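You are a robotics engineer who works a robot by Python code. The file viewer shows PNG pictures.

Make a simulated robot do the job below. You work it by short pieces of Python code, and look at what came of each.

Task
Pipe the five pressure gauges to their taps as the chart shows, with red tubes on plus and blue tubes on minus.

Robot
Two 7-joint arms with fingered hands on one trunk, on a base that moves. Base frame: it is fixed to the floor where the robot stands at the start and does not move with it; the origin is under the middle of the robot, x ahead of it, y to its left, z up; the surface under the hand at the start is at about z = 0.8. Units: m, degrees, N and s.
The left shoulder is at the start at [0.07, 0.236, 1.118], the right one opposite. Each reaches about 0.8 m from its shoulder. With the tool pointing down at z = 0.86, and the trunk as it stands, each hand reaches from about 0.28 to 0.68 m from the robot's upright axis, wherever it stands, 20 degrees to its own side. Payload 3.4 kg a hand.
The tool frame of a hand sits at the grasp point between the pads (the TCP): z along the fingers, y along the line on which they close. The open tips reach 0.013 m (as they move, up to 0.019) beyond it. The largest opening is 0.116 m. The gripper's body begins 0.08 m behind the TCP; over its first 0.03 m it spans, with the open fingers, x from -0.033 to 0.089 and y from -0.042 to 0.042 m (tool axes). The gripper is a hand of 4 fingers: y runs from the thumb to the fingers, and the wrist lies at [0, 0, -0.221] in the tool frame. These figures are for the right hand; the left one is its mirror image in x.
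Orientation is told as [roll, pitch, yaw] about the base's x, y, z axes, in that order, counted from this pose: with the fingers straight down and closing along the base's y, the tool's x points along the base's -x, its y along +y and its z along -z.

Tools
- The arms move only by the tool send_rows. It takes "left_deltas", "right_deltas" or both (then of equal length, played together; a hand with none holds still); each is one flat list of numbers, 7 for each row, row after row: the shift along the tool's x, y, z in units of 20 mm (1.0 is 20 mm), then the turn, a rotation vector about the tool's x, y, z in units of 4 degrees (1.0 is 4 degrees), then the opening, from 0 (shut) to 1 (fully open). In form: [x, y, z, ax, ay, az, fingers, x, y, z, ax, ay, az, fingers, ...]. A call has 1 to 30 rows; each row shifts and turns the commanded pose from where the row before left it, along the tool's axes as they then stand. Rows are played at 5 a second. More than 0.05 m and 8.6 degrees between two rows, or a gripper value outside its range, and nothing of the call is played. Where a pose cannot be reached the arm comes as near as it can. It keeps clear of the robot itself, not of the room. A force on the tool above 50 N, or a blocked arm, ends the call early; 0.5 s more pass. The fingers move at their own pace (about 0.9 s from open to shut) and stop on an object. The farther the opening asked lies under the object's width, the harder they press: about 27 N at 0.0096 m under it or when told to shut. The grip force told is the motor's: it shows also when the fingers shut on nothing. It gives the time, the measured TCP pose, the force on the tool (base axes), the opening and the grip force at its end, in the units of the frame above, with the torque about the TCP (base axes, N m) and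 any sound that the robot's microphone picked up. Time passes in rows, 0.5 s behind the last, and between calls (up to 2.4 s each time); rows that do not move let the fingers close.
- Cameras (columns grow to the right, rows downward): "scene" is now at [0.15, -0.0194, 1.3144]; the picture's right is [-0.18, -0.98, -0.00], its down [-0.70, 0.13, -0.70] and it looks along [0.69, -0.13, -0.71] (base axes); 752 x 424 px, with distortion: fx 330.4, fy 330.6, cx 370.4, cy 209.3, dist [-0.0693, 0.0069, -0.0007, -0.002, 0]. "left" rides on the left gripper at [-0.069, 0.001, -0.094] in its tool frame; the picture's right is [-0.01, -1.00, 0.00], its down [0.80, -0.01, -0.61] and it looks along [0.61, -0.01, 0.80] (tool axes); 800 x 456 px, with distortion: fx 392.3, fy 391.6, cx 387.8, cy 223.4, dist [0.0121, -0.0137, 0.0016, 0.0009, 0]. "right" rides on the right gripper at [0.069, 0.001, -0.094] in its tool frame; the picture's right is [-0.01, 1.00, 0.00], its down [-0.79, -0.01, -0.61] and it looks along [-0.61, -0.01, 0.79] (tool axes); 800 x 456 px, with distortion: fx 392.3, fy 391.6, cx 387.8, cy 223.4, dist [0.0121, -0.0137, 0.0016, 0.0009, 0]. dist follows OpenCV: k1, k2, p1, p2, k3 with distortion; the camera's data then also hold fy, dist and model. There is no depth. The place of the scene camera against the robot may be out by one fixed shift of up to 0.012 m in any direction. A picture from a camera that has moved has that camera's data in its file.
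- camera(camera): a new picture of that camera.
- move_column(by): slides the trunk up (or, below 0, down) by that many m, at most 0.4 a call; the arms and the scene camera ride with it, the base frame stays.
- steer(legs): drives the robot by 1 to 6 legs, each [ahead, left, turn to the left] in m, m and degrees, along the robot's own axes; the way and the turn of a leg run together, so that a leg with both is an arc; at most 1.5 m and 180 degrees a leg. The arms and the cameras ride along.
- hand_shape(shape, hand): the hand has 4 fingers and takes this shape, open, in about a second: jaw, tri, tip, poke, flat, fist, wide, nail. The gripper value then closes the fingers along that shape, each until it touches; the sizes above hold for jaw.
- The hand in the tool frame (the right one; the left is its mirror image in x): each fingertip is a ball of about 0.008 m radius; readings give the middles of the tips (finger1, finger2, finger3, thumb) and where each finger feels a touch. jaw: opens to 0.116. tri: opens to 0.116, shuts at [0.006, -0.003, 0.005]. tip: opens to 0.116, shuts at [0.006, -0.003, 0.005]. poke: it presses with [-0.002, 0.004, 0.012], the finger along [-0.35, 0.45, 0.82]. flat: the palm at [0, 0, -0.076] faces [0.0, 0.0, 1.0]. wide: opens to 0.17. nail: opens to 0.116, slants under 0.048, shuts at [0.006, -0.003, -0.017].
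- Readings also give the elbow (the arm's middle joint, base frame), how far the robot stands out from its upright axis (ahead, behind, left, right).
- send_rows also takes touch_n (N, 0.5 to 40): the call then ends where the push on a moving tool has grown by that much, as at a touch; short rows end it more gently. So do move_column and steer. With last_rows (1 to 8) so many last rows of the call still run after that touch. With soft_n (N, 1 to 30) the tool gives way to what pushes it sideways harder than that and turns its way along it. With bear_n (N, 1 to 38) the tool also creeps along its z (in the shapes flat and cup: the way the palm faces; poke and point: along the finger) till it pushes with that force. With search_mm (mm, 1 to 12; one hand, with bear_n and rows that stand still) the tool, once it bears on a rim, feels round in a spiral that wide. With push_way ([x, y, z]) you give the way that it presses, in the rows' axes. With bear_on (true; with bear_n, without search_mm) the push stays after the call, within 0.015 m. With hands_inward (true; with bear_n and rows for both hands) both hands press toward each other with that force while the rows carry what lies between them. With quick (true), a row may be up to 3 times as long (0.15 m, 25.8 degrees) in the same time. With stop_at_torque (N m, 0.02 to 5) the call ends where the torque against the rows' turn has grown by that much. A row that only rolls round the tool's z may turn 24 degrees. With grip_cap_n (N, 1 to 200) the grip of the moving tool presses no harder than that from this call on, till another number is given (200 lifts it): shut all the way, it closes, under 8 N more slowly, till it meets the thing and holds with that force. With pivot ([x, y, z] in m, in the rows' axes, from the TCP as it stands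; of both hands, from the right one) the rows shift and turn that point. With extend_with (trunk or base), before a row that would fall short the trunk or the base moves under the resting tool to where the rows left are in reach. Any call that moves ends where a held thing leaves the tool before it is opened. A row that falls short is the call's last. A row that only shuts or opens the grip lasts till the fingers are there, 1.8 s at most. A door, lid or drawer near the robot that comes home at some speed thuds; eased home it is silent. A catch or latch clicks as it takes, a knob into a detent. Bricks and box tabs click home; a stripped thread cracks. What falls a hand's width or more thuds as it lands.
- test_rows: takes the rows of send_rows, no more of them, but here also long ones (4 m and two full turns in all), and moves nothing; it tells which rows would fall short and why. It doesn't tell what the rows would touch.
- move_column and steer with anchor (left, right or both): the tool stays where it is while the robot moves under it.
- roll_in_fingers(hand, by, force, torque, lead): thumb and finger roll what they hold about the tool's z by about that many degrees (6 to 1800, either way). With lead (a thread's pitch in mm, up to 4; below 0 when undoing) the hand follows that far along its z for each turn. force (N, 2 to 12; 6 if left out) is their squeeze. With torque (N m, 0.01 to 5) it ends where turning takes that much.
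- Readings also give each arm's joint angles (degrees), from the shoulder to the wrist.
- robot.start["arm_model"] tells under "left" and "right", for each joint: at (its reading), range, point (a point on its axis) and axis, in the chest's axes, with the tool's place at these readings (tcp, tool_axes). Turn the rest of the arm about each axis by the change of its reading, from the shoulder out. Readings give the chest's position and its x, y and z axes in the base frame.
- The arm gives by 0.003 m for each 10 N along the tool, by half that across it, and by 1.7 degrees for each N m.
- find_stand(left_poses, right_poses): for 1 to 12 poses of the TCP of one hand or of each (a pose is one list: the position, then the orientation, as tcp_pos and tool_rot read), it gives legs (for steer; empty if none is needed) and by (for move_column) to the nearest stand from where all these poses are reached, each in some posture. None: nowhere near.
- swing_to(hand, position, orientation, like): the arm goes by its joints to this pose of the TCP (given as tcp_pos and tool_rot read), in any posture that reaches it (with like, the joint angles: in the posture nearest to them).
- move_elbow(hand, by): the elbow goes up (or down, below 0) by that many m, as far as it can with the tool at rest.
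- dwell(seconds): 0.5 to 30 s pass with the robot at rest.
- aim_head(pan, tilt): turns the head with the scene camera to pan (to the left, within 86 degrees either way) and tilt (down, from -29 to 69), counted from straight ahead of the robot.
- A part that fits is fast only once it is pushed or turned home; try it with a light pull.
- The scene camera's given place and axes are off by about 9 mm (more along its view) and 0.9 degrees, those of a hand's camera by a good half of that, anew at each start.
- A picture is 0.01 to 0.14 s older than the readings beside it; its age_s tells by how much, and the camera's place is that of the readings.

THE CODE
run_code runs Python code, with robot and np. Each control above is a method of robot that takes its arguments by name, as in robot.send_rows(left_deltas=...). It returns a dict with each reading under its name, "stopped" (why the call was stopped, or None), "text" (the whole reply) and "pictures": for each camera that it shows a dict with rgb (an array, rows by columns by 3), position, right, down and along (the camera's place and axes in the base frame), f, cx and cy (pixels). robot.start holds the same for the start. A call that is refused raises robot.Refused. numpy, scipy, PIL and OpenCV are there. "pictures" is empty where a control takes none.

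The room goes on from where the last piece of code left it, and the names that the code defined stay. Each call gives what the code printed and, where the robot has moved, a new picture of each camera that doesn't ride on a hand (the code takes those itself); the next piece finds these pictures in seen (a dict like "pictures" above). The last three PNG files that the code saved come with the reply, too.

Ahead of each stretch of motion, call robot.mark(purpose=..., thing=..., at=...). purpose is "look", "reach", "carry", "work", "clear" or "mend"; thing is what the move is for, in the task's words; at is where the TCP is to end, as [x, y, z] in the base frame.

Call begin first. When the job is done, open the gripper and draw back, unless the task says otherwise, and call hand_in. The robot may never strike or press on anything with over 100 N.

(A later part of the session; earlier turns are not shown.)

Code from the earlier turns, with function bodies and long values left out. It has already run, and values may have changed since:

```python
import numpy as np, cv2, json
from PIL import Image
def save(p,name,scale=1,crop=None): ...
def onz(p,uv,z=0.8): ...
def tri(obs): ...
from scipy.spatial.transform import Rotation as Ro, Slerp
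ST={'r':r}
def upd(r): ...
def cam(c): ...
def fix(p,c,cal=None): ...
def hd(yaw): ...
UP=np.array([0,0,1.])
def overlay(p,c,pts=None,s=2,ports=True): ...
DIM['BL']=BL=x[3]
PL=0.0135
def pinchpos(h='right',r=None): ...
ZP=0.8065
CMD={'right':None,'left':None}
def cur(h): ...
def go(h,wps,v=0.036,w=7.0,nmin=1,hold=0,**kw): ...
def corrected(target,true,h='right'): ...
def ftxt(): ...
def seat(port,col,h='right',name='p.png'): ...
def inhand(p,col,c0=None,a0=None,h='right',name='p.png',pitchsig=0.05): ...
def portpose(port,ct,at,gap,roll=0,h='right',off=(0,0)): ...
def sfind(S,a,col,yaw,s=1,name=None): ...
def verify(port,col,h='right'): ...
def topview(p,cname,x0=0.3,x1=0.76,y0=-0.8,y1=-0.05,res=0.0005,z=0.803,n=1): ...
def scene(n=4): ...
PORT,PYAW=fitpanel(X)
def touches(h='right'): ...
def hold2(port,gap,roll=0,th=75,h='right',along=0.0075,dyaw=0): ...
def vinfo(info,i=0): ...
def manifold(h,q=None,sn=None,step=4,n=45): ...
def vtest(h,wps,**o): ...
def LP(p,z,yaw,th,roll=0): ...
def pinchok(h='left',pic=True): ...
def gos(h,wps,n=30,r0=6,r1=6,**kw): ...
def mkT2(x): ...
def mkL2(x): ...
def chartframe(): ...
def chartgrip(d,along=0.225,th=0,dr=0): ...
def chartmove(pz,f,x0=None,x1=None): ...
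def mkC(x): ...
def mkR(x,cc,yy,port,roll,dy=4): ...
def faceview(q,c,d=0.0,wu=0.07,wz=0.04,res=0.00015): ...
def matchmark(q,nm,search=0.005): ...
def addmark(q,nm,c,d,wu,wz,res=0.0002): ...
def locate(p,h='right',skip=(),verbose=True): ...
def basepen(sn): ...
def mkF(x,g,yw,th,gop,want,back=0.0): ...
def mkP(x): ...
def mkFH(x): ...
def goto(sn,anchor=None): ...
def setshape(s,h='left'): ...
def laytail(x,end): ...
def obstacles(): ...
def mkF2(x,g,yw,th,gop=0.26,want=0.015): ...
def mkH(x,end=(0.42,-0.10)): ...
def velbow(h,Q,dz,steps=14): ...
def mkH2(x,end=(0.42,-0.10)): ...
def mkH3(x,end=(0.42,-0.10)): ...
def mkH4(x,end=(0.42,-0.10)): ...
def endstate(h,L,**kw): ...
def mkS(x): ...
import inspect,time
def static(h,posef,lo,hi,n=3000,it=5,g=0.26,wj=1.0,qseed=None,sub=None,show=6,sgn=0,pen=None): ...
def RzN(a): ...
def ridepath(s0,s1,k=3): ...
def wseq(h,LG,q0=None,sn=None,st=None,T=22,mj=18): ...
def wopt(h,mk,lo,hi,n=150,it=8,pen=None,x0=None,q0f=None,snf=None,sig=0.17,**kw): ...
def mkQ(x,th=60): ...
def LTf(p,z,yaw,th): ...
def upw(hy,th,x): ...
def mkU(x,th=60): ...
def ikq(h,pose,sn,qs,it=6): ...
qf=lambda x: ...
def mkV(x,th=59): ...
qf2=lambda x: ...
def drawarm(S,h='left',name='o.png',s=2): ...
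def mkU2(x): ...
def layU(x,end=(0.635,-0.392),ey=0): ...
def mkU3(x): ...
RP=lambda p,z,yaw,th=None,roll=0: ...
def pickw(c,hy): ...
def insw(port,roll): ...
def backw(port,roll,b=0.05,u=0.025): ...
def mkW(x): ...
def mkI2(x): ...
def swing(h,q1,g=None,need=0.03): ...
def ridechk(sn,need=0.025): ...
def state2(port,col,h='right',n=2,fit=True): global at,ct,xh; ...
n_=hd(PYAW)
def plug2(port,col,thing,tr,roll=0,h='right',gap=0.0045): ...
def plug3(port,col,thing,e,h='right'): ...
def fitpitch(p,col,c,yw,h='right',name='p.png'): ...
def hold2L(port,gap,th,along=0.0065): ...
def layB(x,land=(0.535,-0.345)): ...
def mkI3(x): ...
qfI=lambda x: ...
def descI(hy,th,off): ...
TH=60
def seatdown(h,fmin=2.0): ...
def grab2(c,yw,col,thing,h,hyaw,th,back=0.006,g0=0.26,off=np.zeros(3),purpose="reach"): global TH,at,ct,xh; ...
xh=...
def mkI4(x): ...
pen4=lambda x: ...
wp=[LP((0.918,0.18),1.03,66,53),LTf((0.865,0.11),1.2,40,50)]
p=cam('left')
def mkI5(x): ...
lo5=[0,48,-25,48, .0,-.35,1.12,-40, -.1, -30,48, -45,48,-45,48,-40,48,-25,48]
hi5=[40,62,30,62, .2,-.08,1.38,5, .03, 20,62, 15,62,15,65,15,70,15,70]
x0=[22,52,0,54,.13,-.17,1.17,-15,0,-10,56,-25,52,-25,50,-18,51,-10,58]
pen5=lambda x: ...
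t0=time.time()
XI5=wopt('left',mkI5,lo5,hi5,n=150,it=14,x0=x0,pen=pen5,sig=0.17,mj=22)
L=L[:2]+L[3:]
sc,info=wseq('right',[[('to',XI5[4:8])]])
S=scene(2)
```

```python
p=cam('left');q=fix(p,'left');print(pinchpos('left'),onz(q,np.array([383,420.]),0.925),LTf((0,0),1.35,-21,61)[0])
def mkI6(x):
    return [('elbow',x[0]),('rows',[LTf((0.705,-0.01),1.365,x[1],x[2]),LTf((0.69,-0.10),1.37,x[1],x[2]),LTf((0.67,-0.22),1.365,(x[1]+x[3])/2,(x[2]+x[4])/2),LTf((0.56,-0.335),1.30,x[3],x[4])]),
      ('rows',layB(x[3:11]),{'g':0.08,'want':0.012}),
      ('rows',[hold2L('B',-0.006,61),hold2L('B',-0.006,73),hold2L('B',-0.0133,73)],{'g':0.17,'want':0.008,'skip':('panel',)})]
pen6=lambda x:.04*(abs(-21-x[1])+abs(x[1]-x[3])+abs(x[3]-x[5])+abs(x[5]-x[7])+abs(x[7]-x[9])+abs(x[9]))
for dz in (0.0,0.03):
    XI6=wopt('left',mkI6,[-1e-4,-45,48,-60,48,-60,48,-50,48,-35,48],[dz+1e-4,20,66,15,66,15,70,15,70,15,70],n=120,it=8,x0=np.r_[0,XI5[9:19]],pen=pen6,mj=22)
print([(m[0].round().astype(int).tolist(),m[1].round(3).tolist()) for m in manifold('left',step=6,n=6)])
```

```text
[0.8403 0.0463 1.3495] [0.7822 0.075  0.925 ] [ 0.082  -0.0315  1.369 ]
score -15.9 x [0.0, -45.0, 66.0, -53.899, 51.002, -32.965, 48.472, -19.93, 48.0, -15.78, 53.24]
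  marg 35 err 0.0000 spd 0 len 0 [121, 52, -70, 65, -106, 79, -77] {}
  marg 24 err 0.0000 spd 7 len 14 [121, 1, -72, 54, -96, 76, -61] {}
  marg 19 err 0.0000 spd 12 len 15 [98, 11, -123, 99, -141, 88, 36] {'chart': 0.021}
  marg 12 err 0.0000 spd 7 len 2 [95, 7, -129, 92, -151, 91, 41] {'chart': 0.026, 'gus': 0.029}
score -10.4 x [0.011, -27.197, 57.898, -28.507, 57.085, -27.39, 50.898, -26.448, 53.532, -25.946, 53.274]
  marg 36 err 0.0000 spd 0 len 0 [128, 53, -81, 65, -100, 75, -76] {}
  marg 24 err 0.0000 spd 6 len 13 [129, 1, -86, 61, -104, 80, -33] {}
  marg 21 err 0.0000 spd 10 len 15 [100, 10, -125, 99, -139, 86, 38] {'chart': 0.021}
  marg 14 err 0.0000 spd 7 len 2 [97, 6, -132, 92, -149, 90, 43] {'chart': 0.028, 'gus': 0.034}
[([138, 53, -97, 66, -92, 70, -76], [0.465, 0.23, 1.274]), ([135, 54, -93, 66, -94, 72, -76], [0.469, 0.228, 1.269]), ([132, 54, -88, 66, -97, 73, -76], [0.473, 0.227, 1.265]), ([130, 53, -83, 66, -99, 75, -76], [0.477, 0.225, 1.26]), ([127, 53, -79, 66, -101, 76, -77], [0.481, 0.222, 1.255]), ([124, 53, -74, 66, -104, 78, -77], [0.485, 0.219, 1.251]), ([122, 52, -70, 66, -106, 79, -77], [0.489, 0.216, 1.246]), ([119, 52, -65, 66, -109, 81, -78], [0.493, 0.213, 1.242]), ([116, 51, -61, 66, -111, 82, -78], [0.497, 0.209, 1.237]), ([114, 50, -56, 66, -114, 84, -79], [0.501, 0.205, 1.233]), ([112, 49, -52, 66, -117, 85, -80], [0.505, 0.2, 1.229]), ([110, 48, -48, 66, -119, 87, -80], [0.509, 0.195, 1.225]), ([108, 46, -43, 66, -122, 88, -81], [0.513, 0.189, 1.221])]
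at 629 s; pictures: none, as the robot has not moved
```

```python
HF=0.072;XI6=np.array([0.018,-26,58,-28,56,-27,52,-26,52,-22,54.]);sc,info=wseq('left',[mkI6(XI6)]);vinfo(info)
r=upd(robot.move_elbow(hand='left',by=0.018));CMD['left']=None;print(r['left_joint angles'],r['stopped'])
L=mkI6(XI6)[1:];sc,info=wseq('left',[L]);vinfo(info)
if vtest('left',L[0][1],g=0.08) and pinchok('left',False):
    r=gos('left',L[0][1],n=30,r0=7,r1=7);pinchok('left');S=scene(2);save(S,'s.png',2)
```

```text
marg 37 err 0.0000 spd 0 len 0 [131, 53, -87, 65, -96, 73, -76] {}
  marg 24 err 0.0000 spd 6 len 13 [132, 1, -90, 62, -99, 79, -31] {}
  marg 15 err 0.0000 spd 9 len 15 [105, 6, -131, 99, -133, 82, 42] {'chart': 0.021}
  marg 9 err 0.0000 spd 7 len 2 [101, 1, -137, 92, -143, 86, 48] {'chart': 0.029}
[130.2, 53.1, -84.3, 65.2, -98.6, 74.7, -76.5] None
  marg 24 err 0.0000 spd 6 len 13 [131, 1, -87, 61, -101, 80, -32] {}
  marg 18 err 0.0000 spd 9 len 15 [103, 8, -128, 99, -136, 84, 40] {'chart': 0.021}
  marg 11 err 0.0000 spd 7 len 2 [100, 3, -135, 92, -146, 88, 45] {'chart': 0.029}
  marg 24 err 0.0000 spd 6 len 13 [131, 1, -87, 61, -101, 80, -32] {}
15 ['every row is in reach']
pinch width 0.0215 contact offset mm [ 0.4  0.6 -0.3]
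left t 636.9 p [0.6266, -0.3732, 1.319] rot [0.4, -56.2, -28.3] F [0.0, 1.7, -0.7] w 0.0024 gf 26.9 q [131.3, 1.5, -86.8, 63.3, -102.2, 81.6, -31.7] stop None ['left_touch: [-, [0.0187, 0.0044, 0.0044], [0.0194, -0.0071, 0.0037], -]']
pinch width 0.0215 contact offset mm [ 0.4 -0.4 -0.2]
at 639 s; pictures: scene, l.png, s.png
```

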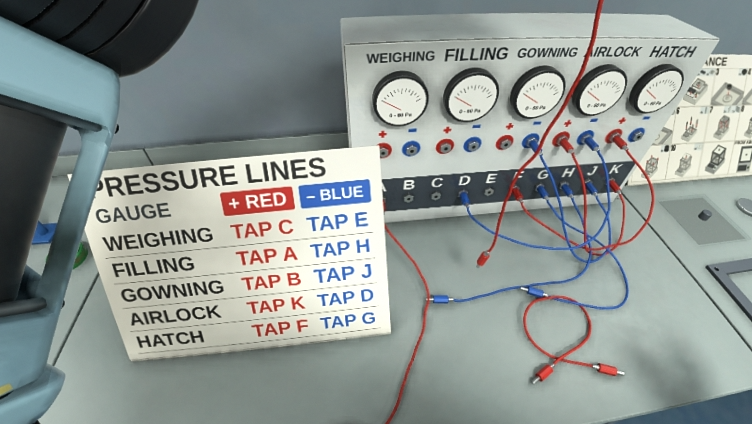

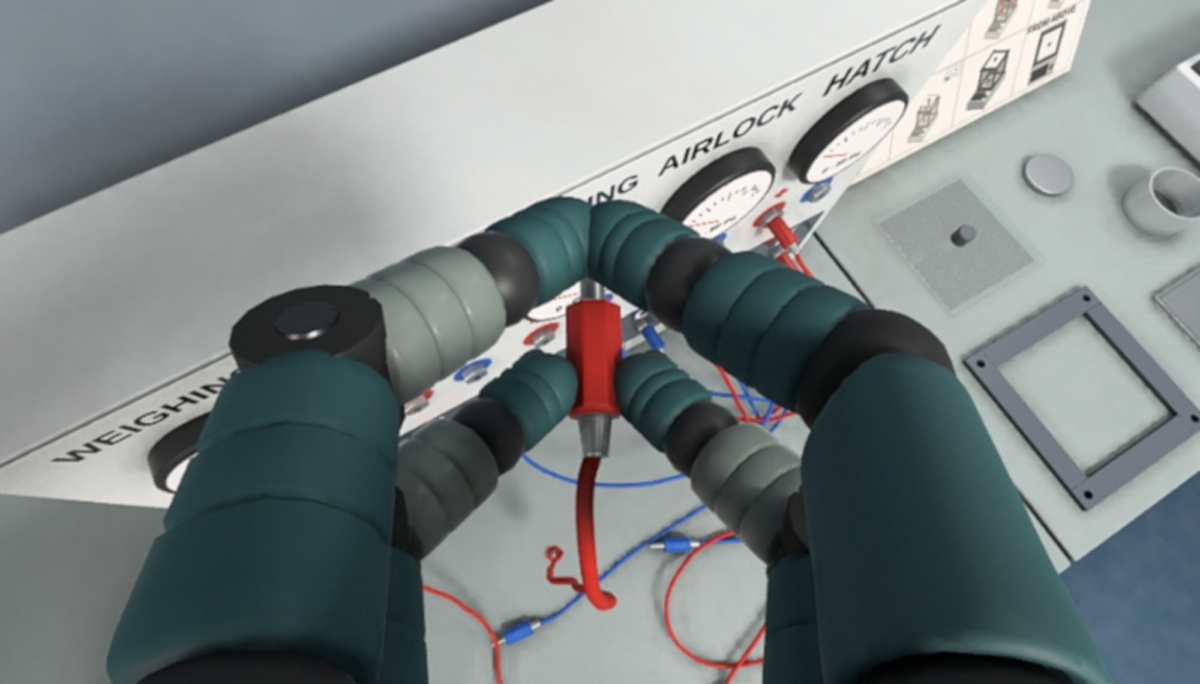

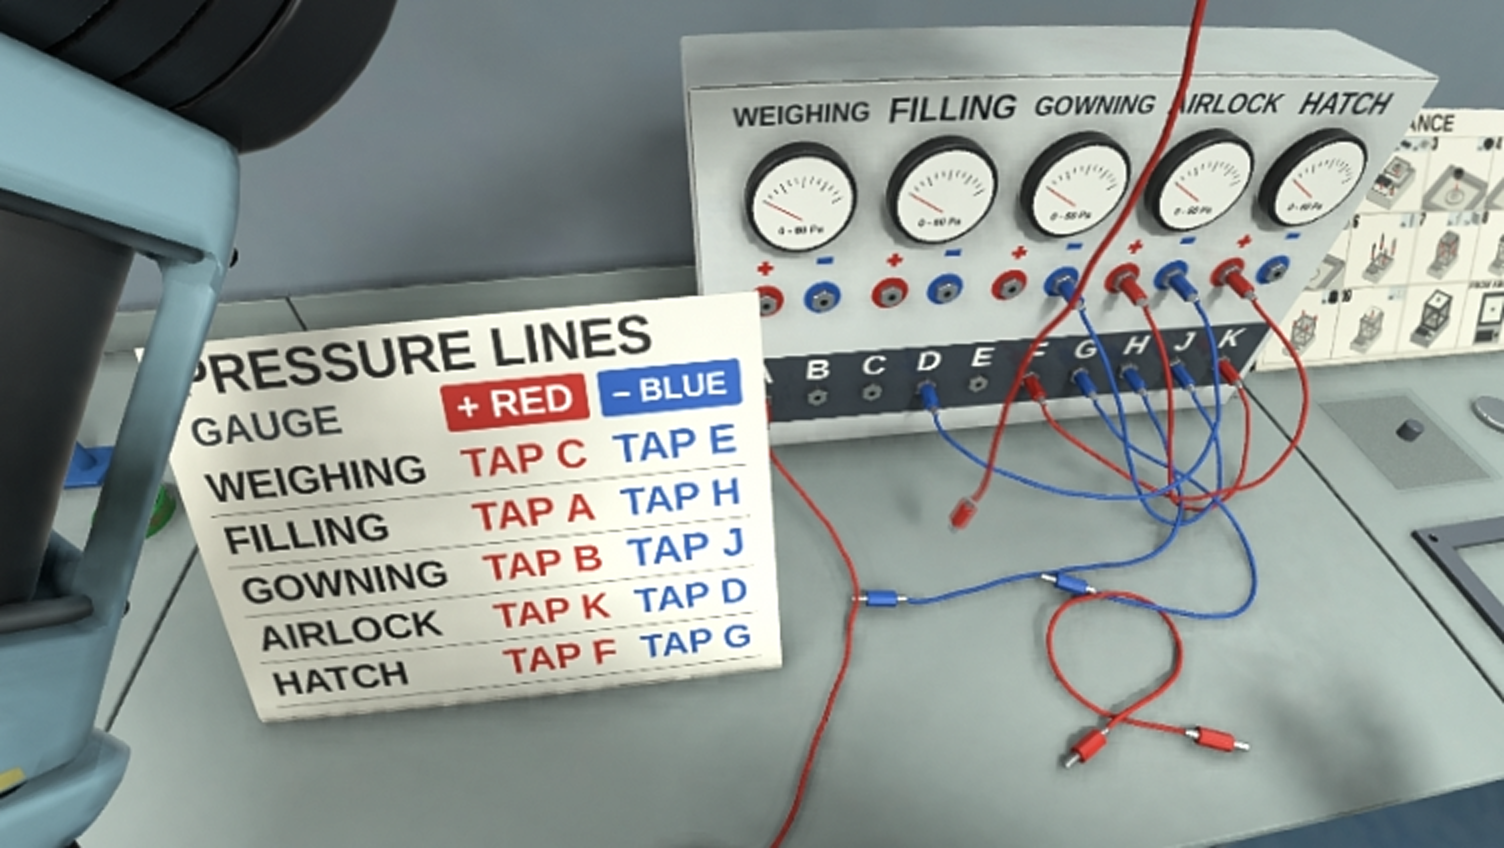

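```python
wp=[LTf((0.522,-0.348),1.255,-28,56),LTf((0.468,-0.345),1.19,-27,52),LTf((0.435,-0.305),1.11,-26,52),LTf((0.47,-0.262),1.01,-20,54)]
L=mkI6(XI6);sc,info=wseq('left',[[('rows',wp,{'g':0.08}),('rows',L[2][1][-2:]),L[3]]]);vinfo(info)
if vtest('left',wp,g=0.08):
    r=gos('left',wp,n=22,r0=5,r1=3);pinchok('left');S=scene(2);save(S,'s.png',2)
```

```text
marg 23 err 0.0000 spd 8 len 9 [119, 12, -107, 120, -121, 85, 25] {}
  marg 18 err 0.0000 spd 6 len 5 [103, 8, -128, 99, -136, 84, 40] {'chart': 0.02}
  marg 12 err 0.0000 spd 7 len 2 [99, 4, -134, 92, -146, 88, 45] {'chart': 0.029}
  marg 23 err 0.0000 spd 8 len 9 [119, 12, -107, 120, -121, 85, 25] {}
11 ['every row is in reach']
left t 645.5 p [0.543, -0.2885, 1.0296] rot [0.3, -53.9, -20.6] F [0.0, 1.1, 0.0] w 0.0024 gf 26.6 q [121.7, 11.7, -108.3, 121.2, -120.0, 84.5, 25.9] stop None ['left_touch: [-, [0.0194, 0.0054, 0.0037], [0.019, -0.0072, 0.0035], -]']
pinch width 0.0215 contact offset mm [ 0.5  0.1 -0.6]
at 645 s; pictures: scene, l.png, s.png
```

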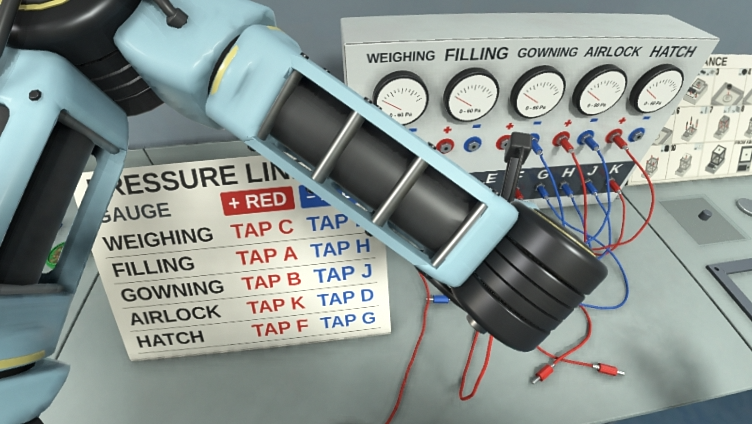

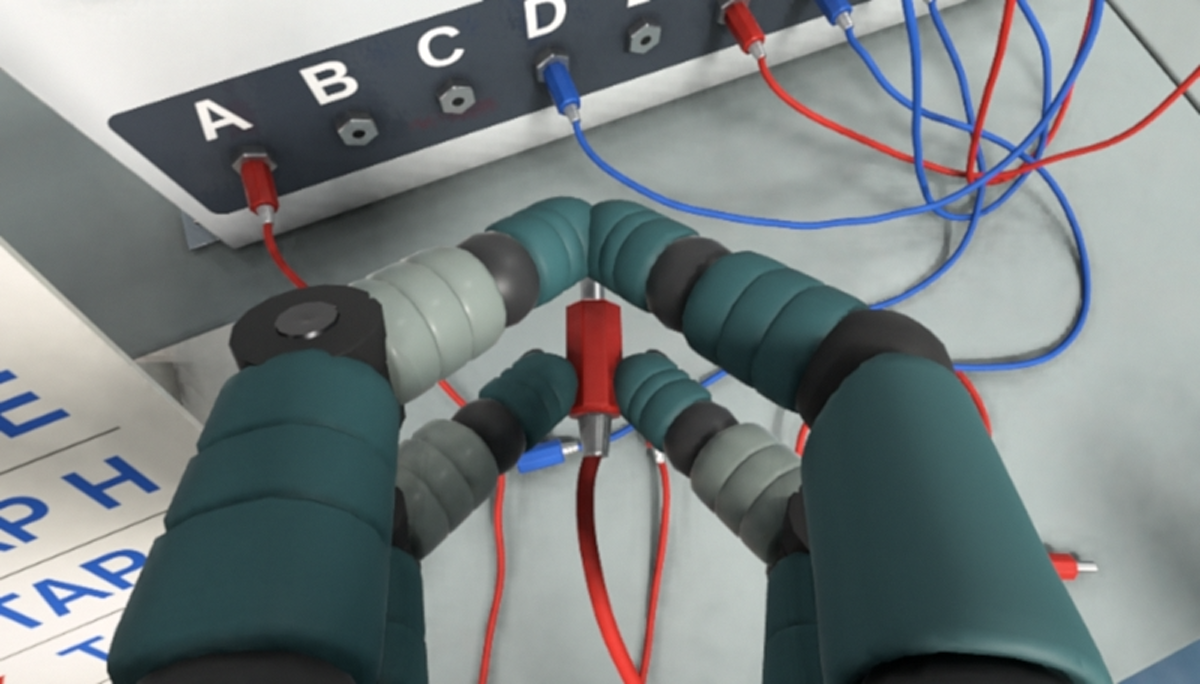

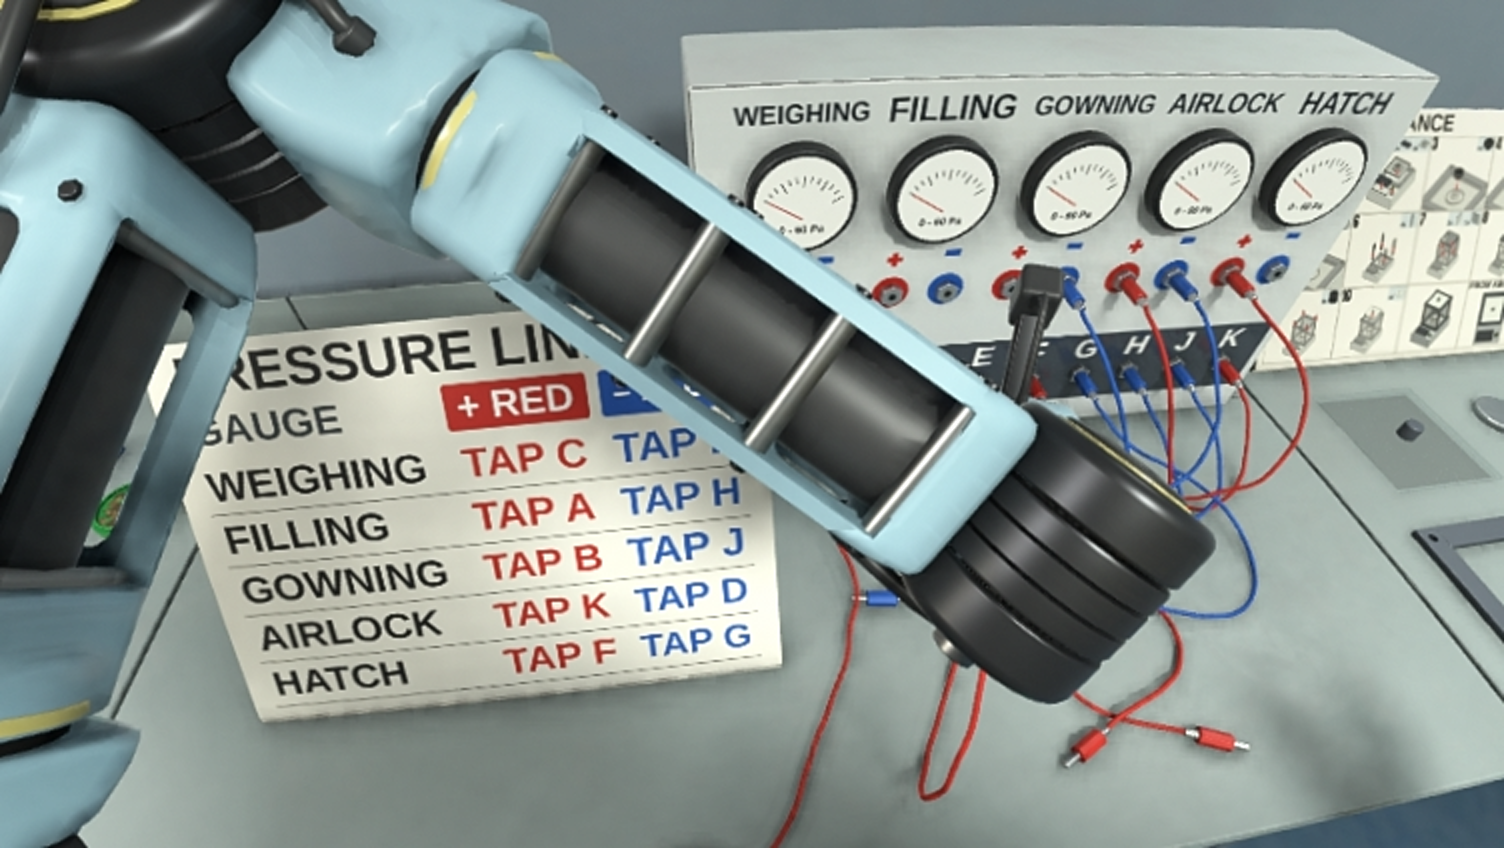

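```python
print(TH);ct,at,xh=inhand(cam('left'),'r',xh,h='left',name=None)
wp=[LP((0.615,-0.243),0.91,-3,58),portpose('B',ct,at,0.028,0,'left')]
if vtest('left',wp+[portpose('B',ct,at,-0.006,0,'left')],g=0.08,need=-0.002):
    robot.mark(purpose="carry",thing="red tube to tap B",at=list(wp[-1][0]))
    r=gos('left',wp,n=12,r0=2,r1=4);p,tr,e=state2('B','r','left');Image.fromarray(overlay(p,'left',s=1.5)).save('l.png')
```

```text
61
in hand: along,lat,yaw,pitch,up [ 0.0068 -0.0013  2.0046  0.3101 -0.0007] fill 0.95
  marg 20 err 0.0000 spd 5 len 6 [104, 9, -131, 96, -137, 78, 38] {'panel': 0.006, 'chart': 0.02}
8 ['every row is in reach']
left t 648.7 p [0.6735, -0.2305, 0.8946] rot [0.4, -60.5, -0.2] F [-0.2, 0.3, 0.0] w 0.0024 gf 26.7 q [105.6, 8.0, -130.4, 102.6, -137.0, 83.6, 42.3] stop None ['left_touch: [-, [0.0194, 0.0057, 0.0042], [0.0191, -0.007, 0.0036], -]']
in hand: along,lat,yaw,pitch,up [ 0.0071 -0.0012  1.8026  0.3193 -0.0007] fill 0.95
locate ['B', 'C', 'letA0.99'] shift mm [-2.8  0.3  2.1] rot [ 0.06  0.   -0.04] res px 0.75
gap,lat,up [31.1  1.4  2.2] ang [-0.5 -0.2] F [-0.2, 0.3, 0.0]
at 649 s; pictures: scene, p.png, l.png
```

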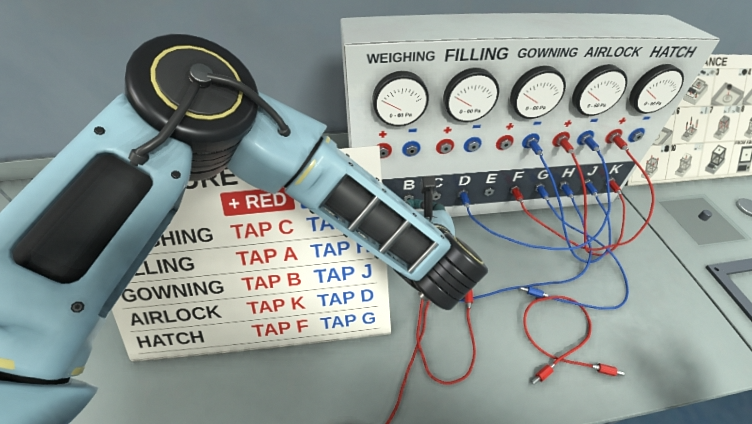

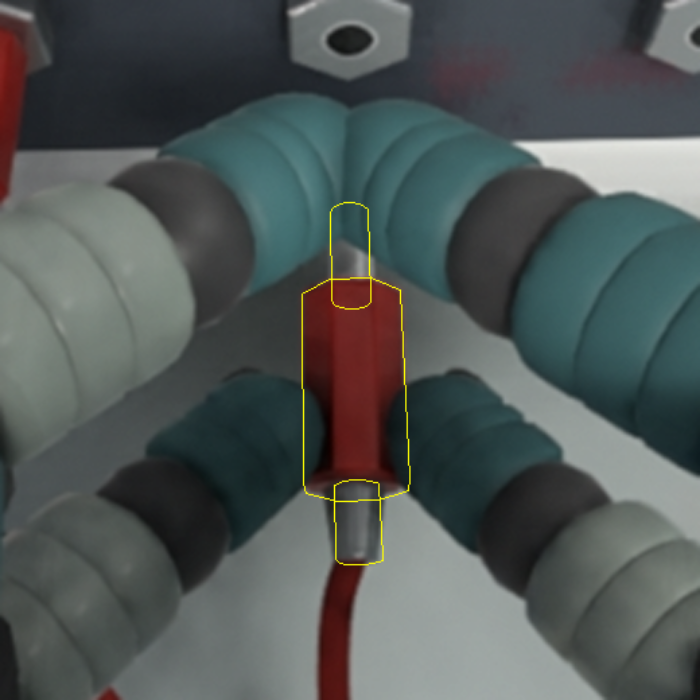

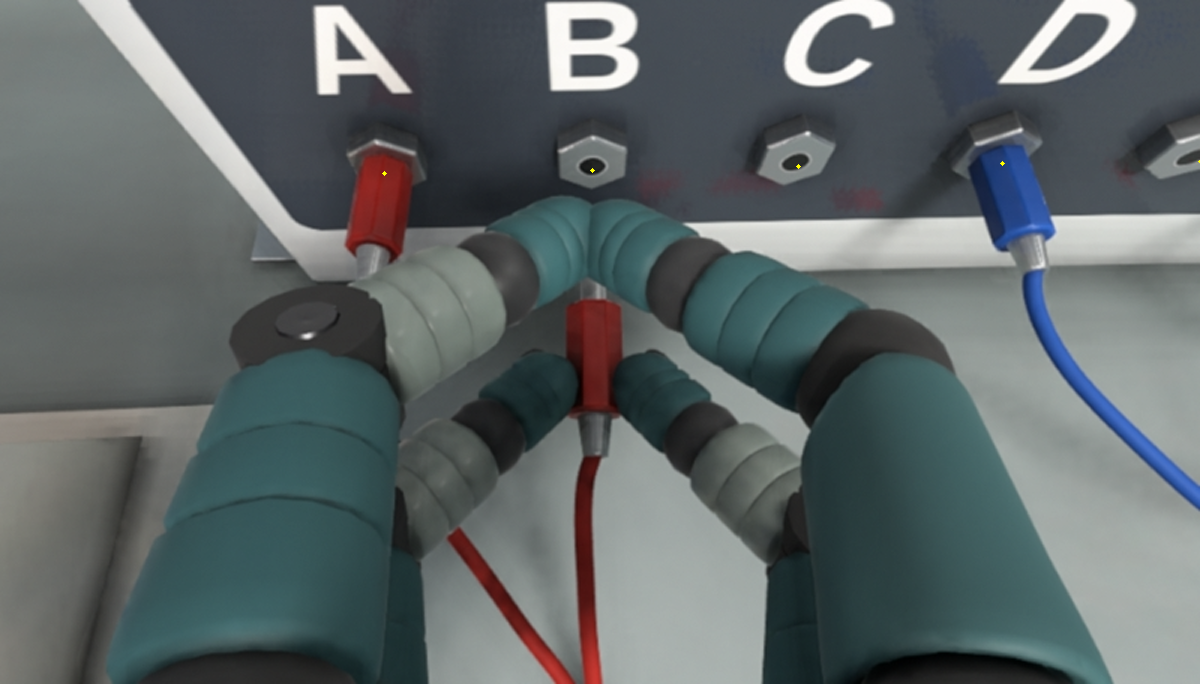

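```python
def tilted(pose_,deg,h,piv):
    t,R=pose_;D=Ro.from_rotvec(hd(PYAW-90)*np.radians(deg)).as_matrix();pv=R@piv;return t+pv-D@pv,D@R
tg=tilted(portpose('B',ct,at,0.0045,0,'left'),2,'left',ct+at*(BL+PL));full=corrected(tg,tr,'left');print((full[0]-tg[0])*1000)
go('left',[(tg[0]+0.7*(full[0]-tg[0]),Slerp([0,1],Ro.from_matrix([tg[1],full[1]]))(0.7).as_matrix())],v=0.012);p,tr,e=state2('B','r','left');Image.fromarray(overlay(p,'left',s=1.5)).save('l.png')
```

```text
[ 3.4217 -1.3017 -2.2706]
left t 649.9 p [0.6986, -0.2293, 0.8917] rot [0.5, -63.1, 0.0] F [0.4, -0.1, -0.3] w 0.0024 gf 27.2 q [104.3, 7.6, -132.2, 98.3, -139.5, 82.0, 42.0] stop None ['left_touch: [-, [0.0188, 0.0048, 0.004], [0.0185, -0.007, 0.0042], -]']
in hand: along,lat,yaw,pitch,up [ 0.007  -0.0013  2.093   0.3259 -0.0007] fill 0.95
locate ['C', 'letA0.98'] shift mm [-2.1  0.4  1.4] rot [ 0.01 -0.   -0.02] res px 0.15
gap,lat,up [5.9 1.3 0.1] ang [0.2 2.2] F [0.4, -0.1, -0.3]
at 650 s; pictures: scene, p.png, l.png
```

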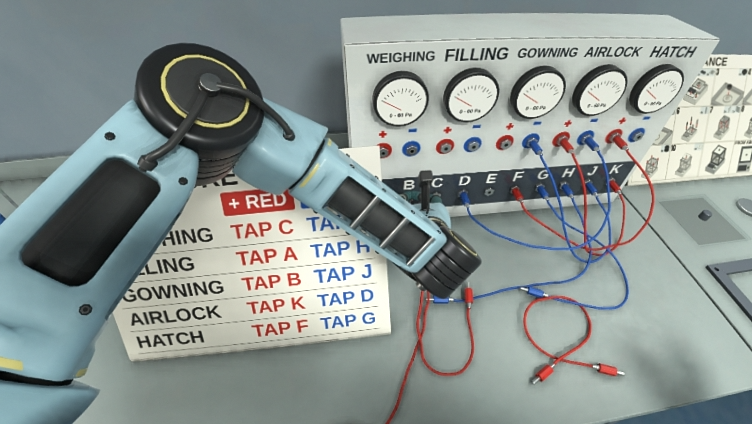

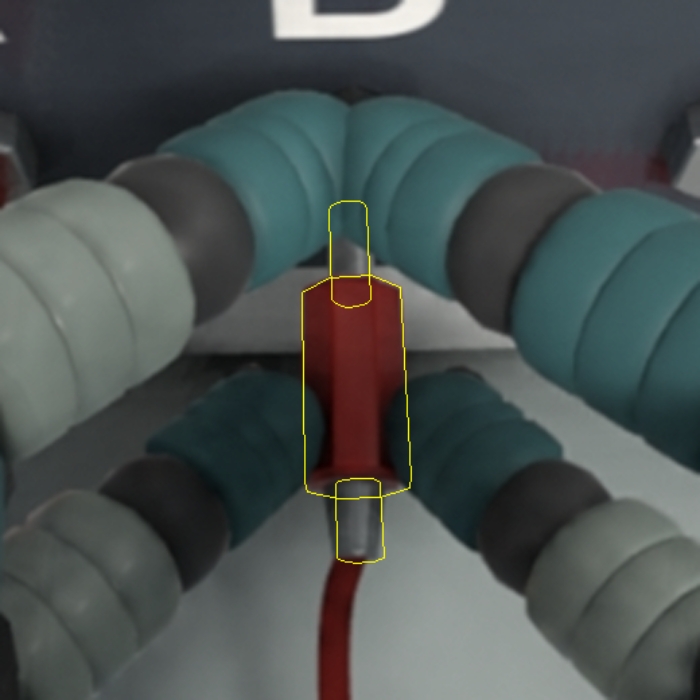

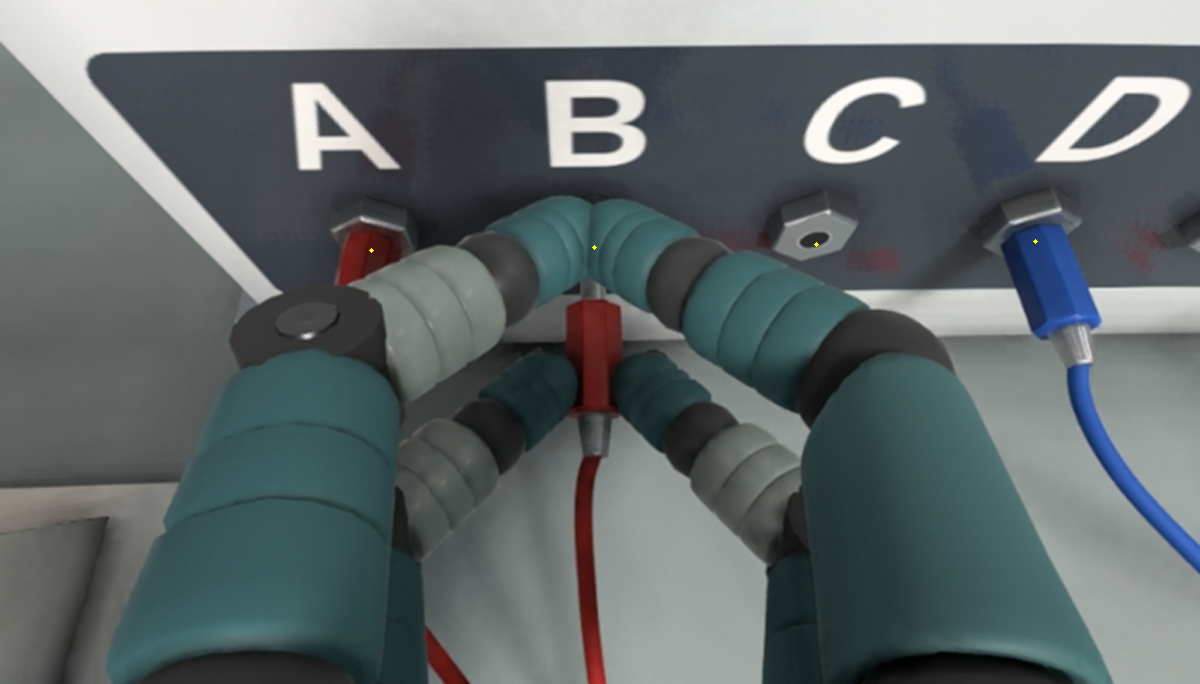

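```python
t,R=cur('left');lat=-0.8*(e[1]*hd(PYAW+90)+e[2]*UP)/1000;gap=e[0]/1000
robot.mark(purpose="work",thing="red tube into tap B",at=list(t+n_*(gap+0.0133)))
r=go('left',[(t+lat+n_*(gap-0.002),R),(t+lat+n_*(gap+0.006),R)],v=0.003,touch_n=5);p,tr,e=state2('B','r','left');save(p,'l.png',4,(280,110,510,340));print(touches('left'))
```

```text
left t 651.9 p [0.7076, -0.2303, 0.8921] rot [0.5, -63.1, 0.0] F [-2.3, 1.7, 0.0] w 0.0023 gf 27.0 q [103.9, 7.7, -132.3, 96.4, -139.7, 80.6, 40.9] stop stopped in row 6 (left hand): the force on the tool changed by as much as was asked; the commanded pose now lies on the row's line, as far along as the tool got ['left_touch: [-, [0.0193, 0.0059, 0.0046], [0.0189, -0.0067, 0.004], -]', "stopped in row 6 (left hand): the force on the tool changed by as much as was asked; the commanded pose now lies on the row's line, as far along as the tool got"]
in hand: along,lat,yaw,pitch,up [ 0.007  -0.0014  3.2051  0.3354 -0.0007] fill 0.94
locate ['C', 'letA0.97'] shift mm [-3.1  0.1  1.7] rot [ 0.06  0.02 -0.08] res px 0.45
gap,lat,up [-3.6  0.5 -0.2] ang [1.5 2.3] F [-2.3, 1.7, 0.0]
[None, [0.0193, 0.0059, 0.0046], [0.0189, -0.0067, 0.004], None]
at 652 s; pictures: scene, p.png, l.png
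```

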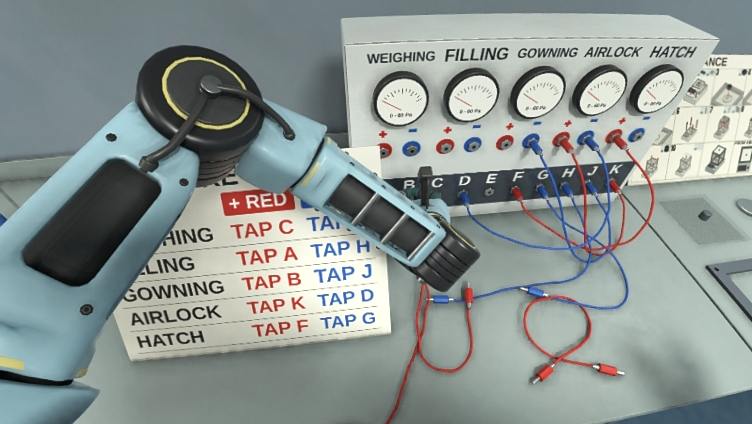

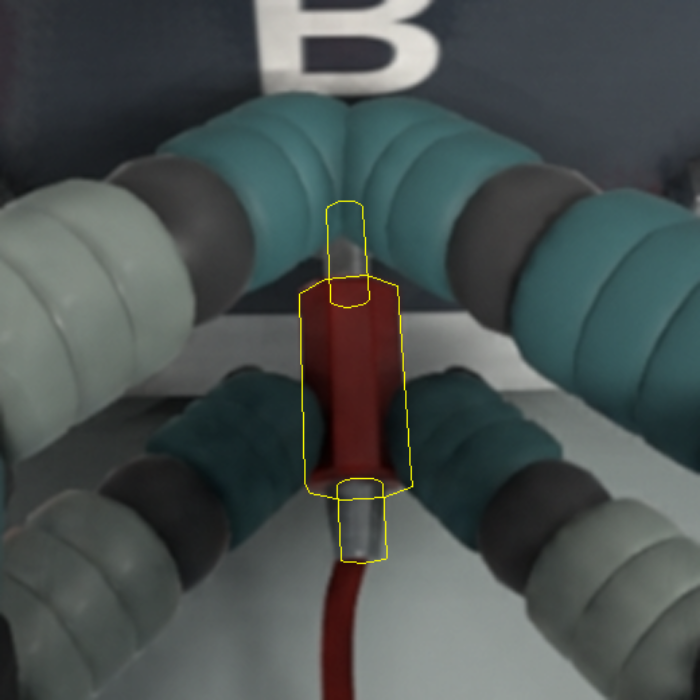

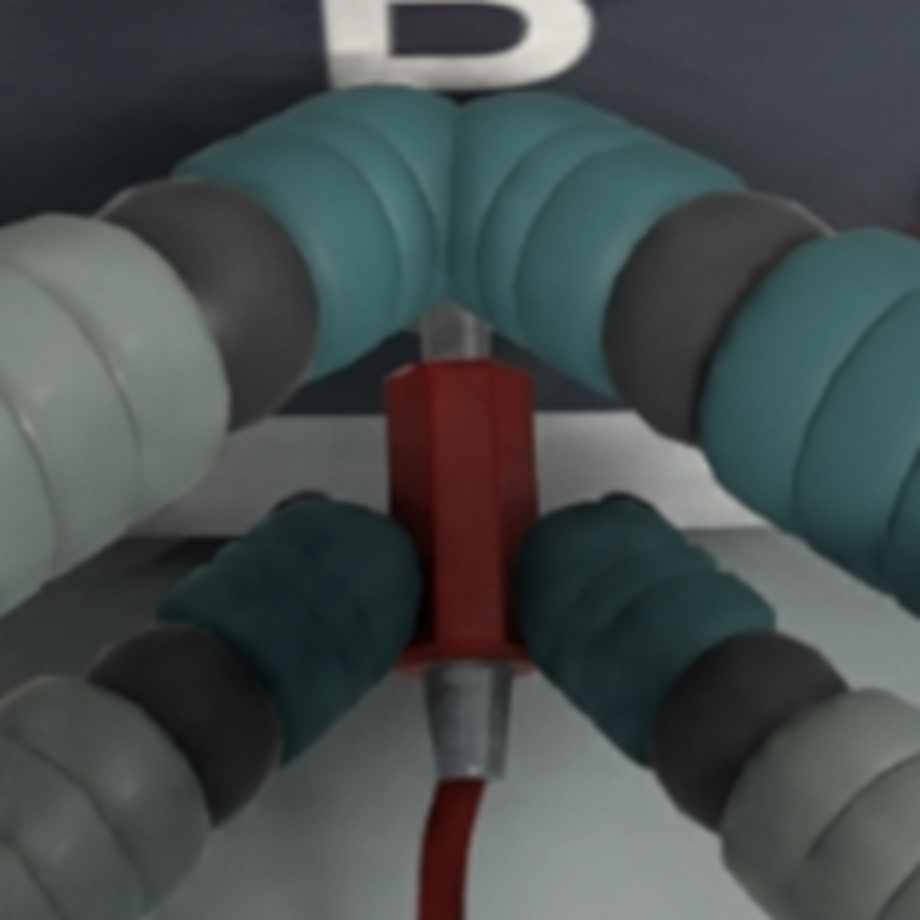

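```python
t,R=cur('left');tg=tilted((t+n_*(0.0097+0.0075)-0.0005*hd(PYAW-90)*0,R),1.5,'left',ct+at*BL)
r=go('left',[tg],v=0.003,touch_n=21);print(ftxt(),touches('left'));snap=any('snap' in l for l in ftxt());p,g=seat('B','r','left')
if snap and g<2: ok=verify('B','r','left')
save(cam('left'),'l.png',1.5)
```

```text
left t 653.8 p [0.7172, -0.2303, 0.8935] rot [0.4, -63.9, 0.0] F [-14.9, 2.3, 1.6] w 0.0027 gf 27.4 q [103.5, 7.9, -132.8, 94.4, -140.6, 79.1, 40.2] stop None ['left_touch: [-, [0.0184, 0.0061, 0.0042], [0.019, -0.0076, 0.0038], -]']
['heard: snap'] [None, [0.0184, 0.0061, 0.0042], [0.019, -0.0076, 0.0038], None]
body to nut mm 0.2 fill 0.94 F [-14.9, 2.3, 1.6] T [0.0, 0.2, 0.06]
left t 655.2 p [0.7168, -0.2296, 0.8936] rot [0.5, -64.4, 0.0] F [3.8, -0.3, 3.1] w 0.0026 gf 27.0 q [103.6, 7.7, -132.8, 95.4, -141.1, 80.6, 41.1] stop None ['left_touch: [-, [0.0187, 0.0057, 0.0044], [0.0187, -0.0071, 0.0038], -]']
[]
body to nut mm -0.2 fill 0.94 F [3.8, -0.3, 3.1] T [0.01, -0.05, 0.0]
OK B
at 655 s; pictures: scene, p.png, l.png
```

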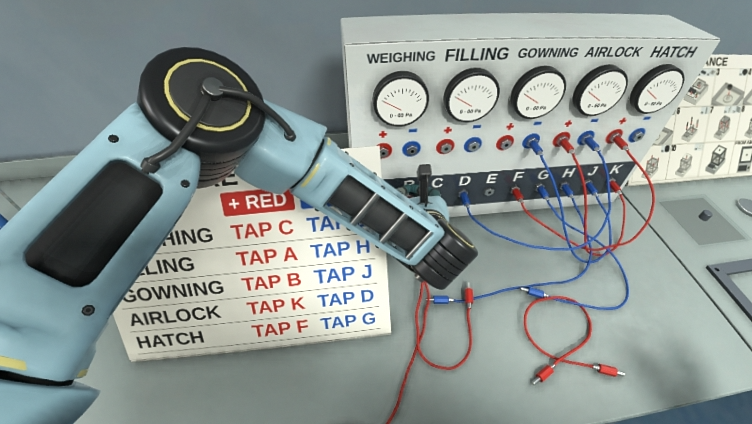

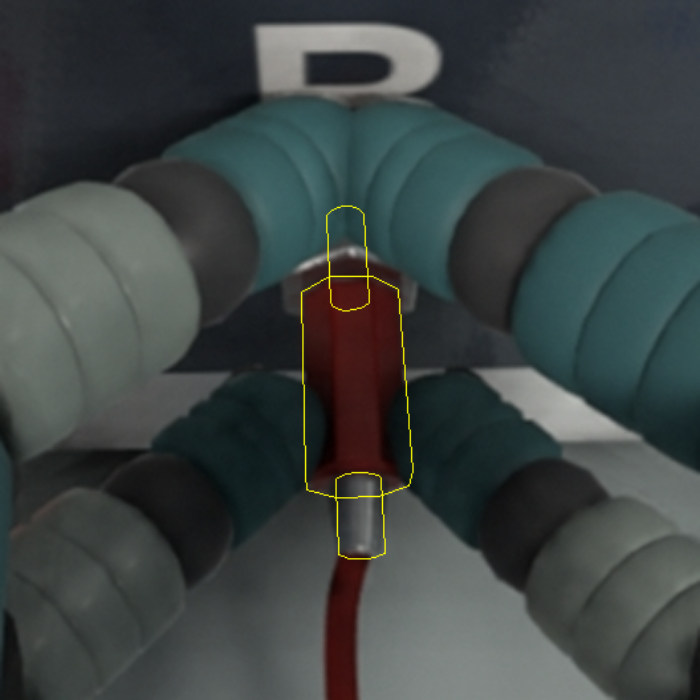

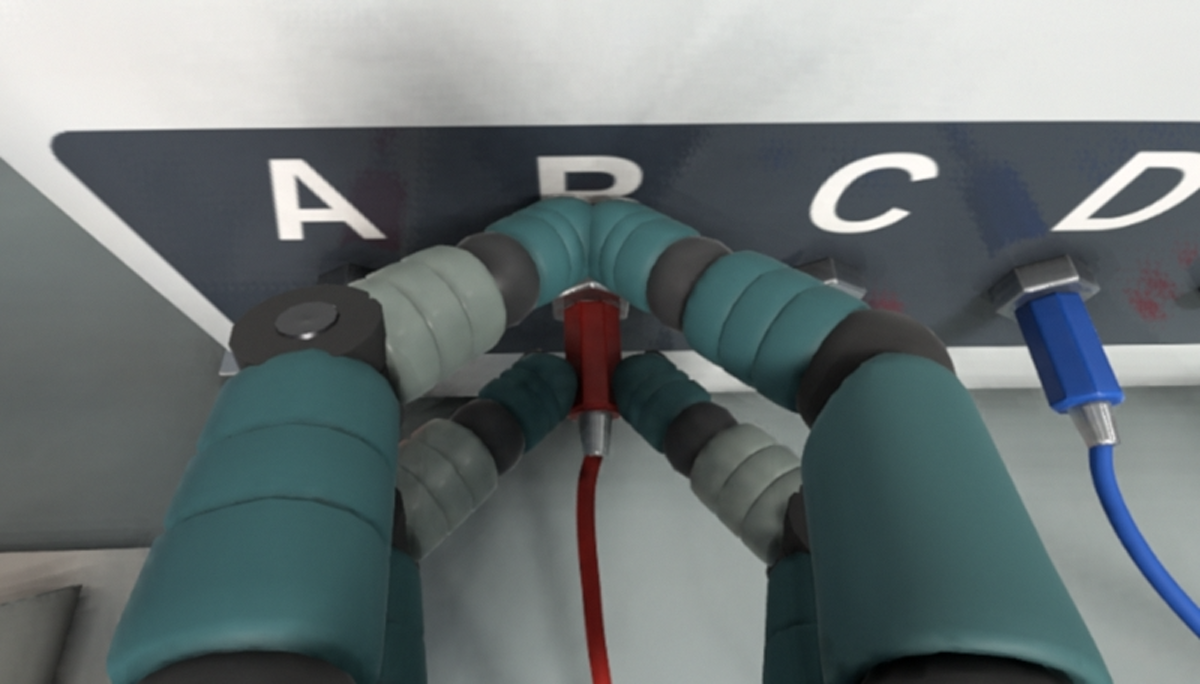

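```python
S=scene();ce2=sfind(S,(608,370),'r',-109);ce1=sfind(S,(545,373),'r',120);cb2=sfind(S,(468,294),'r',0);cd=sfind(S,(535,292),'b',65)
Image.fromarray(topview(S,'scene',0.3,0.78,-0.75,-0.05,res=0.0007)).save('t.png')
def backL(port,th,roll=0,b=0.05,u=0.03):
    t,R=hold2(port,-0.0133,roll,th,h='left');a=hd(PYAW);upv=Ro.from_rotvec(a*np.radians(roll)).apply(UP);return [(t-a*b+upv*u,R)]
def pickL(c,hy,th): return [LP(c[:2]-0.014*hd(hy)[:2],ZP+0.06,hy,th-3),LP(c[:2]-0.006*hd(hy)[:2],ZP+.0015,hy,th)]
E1=np.array([0.462,-0.515,ZP])
def mkE(x,move=False):
    th=x[0];hy=ce2[1]+x[1];L=[('rows',backL('B',64)+[LP((x[2],x[3]),x[4],x[5],x[6])]+pickL(ce2[0],hy,th),{'g':0.26,'want':0.008,'skip':('panel',)}),
     ('rows',[LP(ce2[0][:2]+[0.005,0.005],0.87,hy+2,th-3),LTf((0.45,-0.44),1.08,x[7],x[8]),LTf((0.46,-0.47),1.24,x[9],x[10]),LTf((0.465,-0.52),1.28,x[9],x[10])],{'g':0.08}),
     ('rows',[LTf((0.462,-0.53),1.245,x[9],x[10]),LTf((0.45,-0.45),1.17,x[11],x[12]),LTf((0.47,-0.37),1.05,x[13],x[14]),LP((0.615,-0.30),0.92,-5,th-3),hold2L('C',0.024,th),hold2L('C',-0.0133,th)],{'g':0.08,'want':0.012,'skip':('panel',)}),
     ('rows',backL('C',th)+[LP((x[15],x[16]),x[17],x[18],x[19])]+pickL(E1,-80,x[20]),{'g':0.26,'want':0.008,'skip':('panel',)}),
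     ('rows',[LP(E1[:2]+[0.005,0.005],0.87,-78,x[20]-3),LP((x[21],x[22]),1.0,x[23],x[24],x[25]),hold2('U0',0.03,x[26],x[20],h='left'),hold2('U0',-0.0133,x[26],x[20],h='left')],{'g':0.05,'want':0.012,'skip':('panel','gauges')})]
    return [('to',x[27:31])]+L if move else L
loE=[64,0, .45,-.45,.92,-90,35, -110,45,-100,45, -90,45,-60,45, .45,-.45,.9,-70,35,64, .5,-.42,-50,50,0, 60];hiE=[73,12, .62,-.28,1.05,-10,70, -40,75,-20,70, -10,70,10,70, .62,-.3,1.05,-5,70,72, .62,-.26,15,80,70, 95]
x0=[68,8,.52,-.36,.97,-55,50,-80,55,-55,55,-45,55,-25,55,.53,-.38,.96,-40,55,66,.56,-.32,-20,65,35,80]
t0=time.time();XE=wopt('left',mkE,loE,hiE,n=140,it=10,x0=x0,sig=0.17,mj=18);print(time.time()-t0)
```

```text
plug [ 0.4018 -0.4973  0.8065] -111.5 fill 0.95
plug [ 0.4079 -0.3968  0.8065] 117.6 fill 0.97
plug [ 0.5469 -0.3136  0.8065] -11.4 fill 0.98
plug [ 0.5449 -0.4358  0.8065] 61.2 fill 0.94
score -279.8 x [64.152, 8.105, 0.549, -0.357, 0.97, -67.307, 35.29, -60.935, 57.027, -79.949, 69.97, -90.0, 45.0, -43.287, 59.795, 0.45, -0.332, 0.952, -21.479, 56.518, 64.0, 0.5, -0.365, -28.528, 59.822, 6.707, 63.324]
  marg 13 err 0.0000 spd 13 len 20 [72, 1, -110, 79, -150, 3, -41] {'table': 0.031, 'chart': 0.012, 'gus': 0.026}
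  marg 1 err 0.0000 spd 23 len 14 [115, -21, -71, 41, -95, 44, -74] {'chart': 0.031, 'gus': 0.028}
  marg 1 err 0.0000 spd 14 len 20 [92, 2, -120, 79, -144, 84, 30] {}
  marg 0 err 0.0647 spd 12 len 17 [72, -3, -111, 78, -164, 27, 0] {'table': 0.031, 'chart': 0.034, 'gus': 0.029, 'self': 0.026}
  marg 0 err 0.0003 spd 10 len 19 [105, 1, -126, 85, -130, 108, -25] {'chart': 0.005, 'gus': 0.032}
38.60911417007446
at 655 s; pictures: t.png
```

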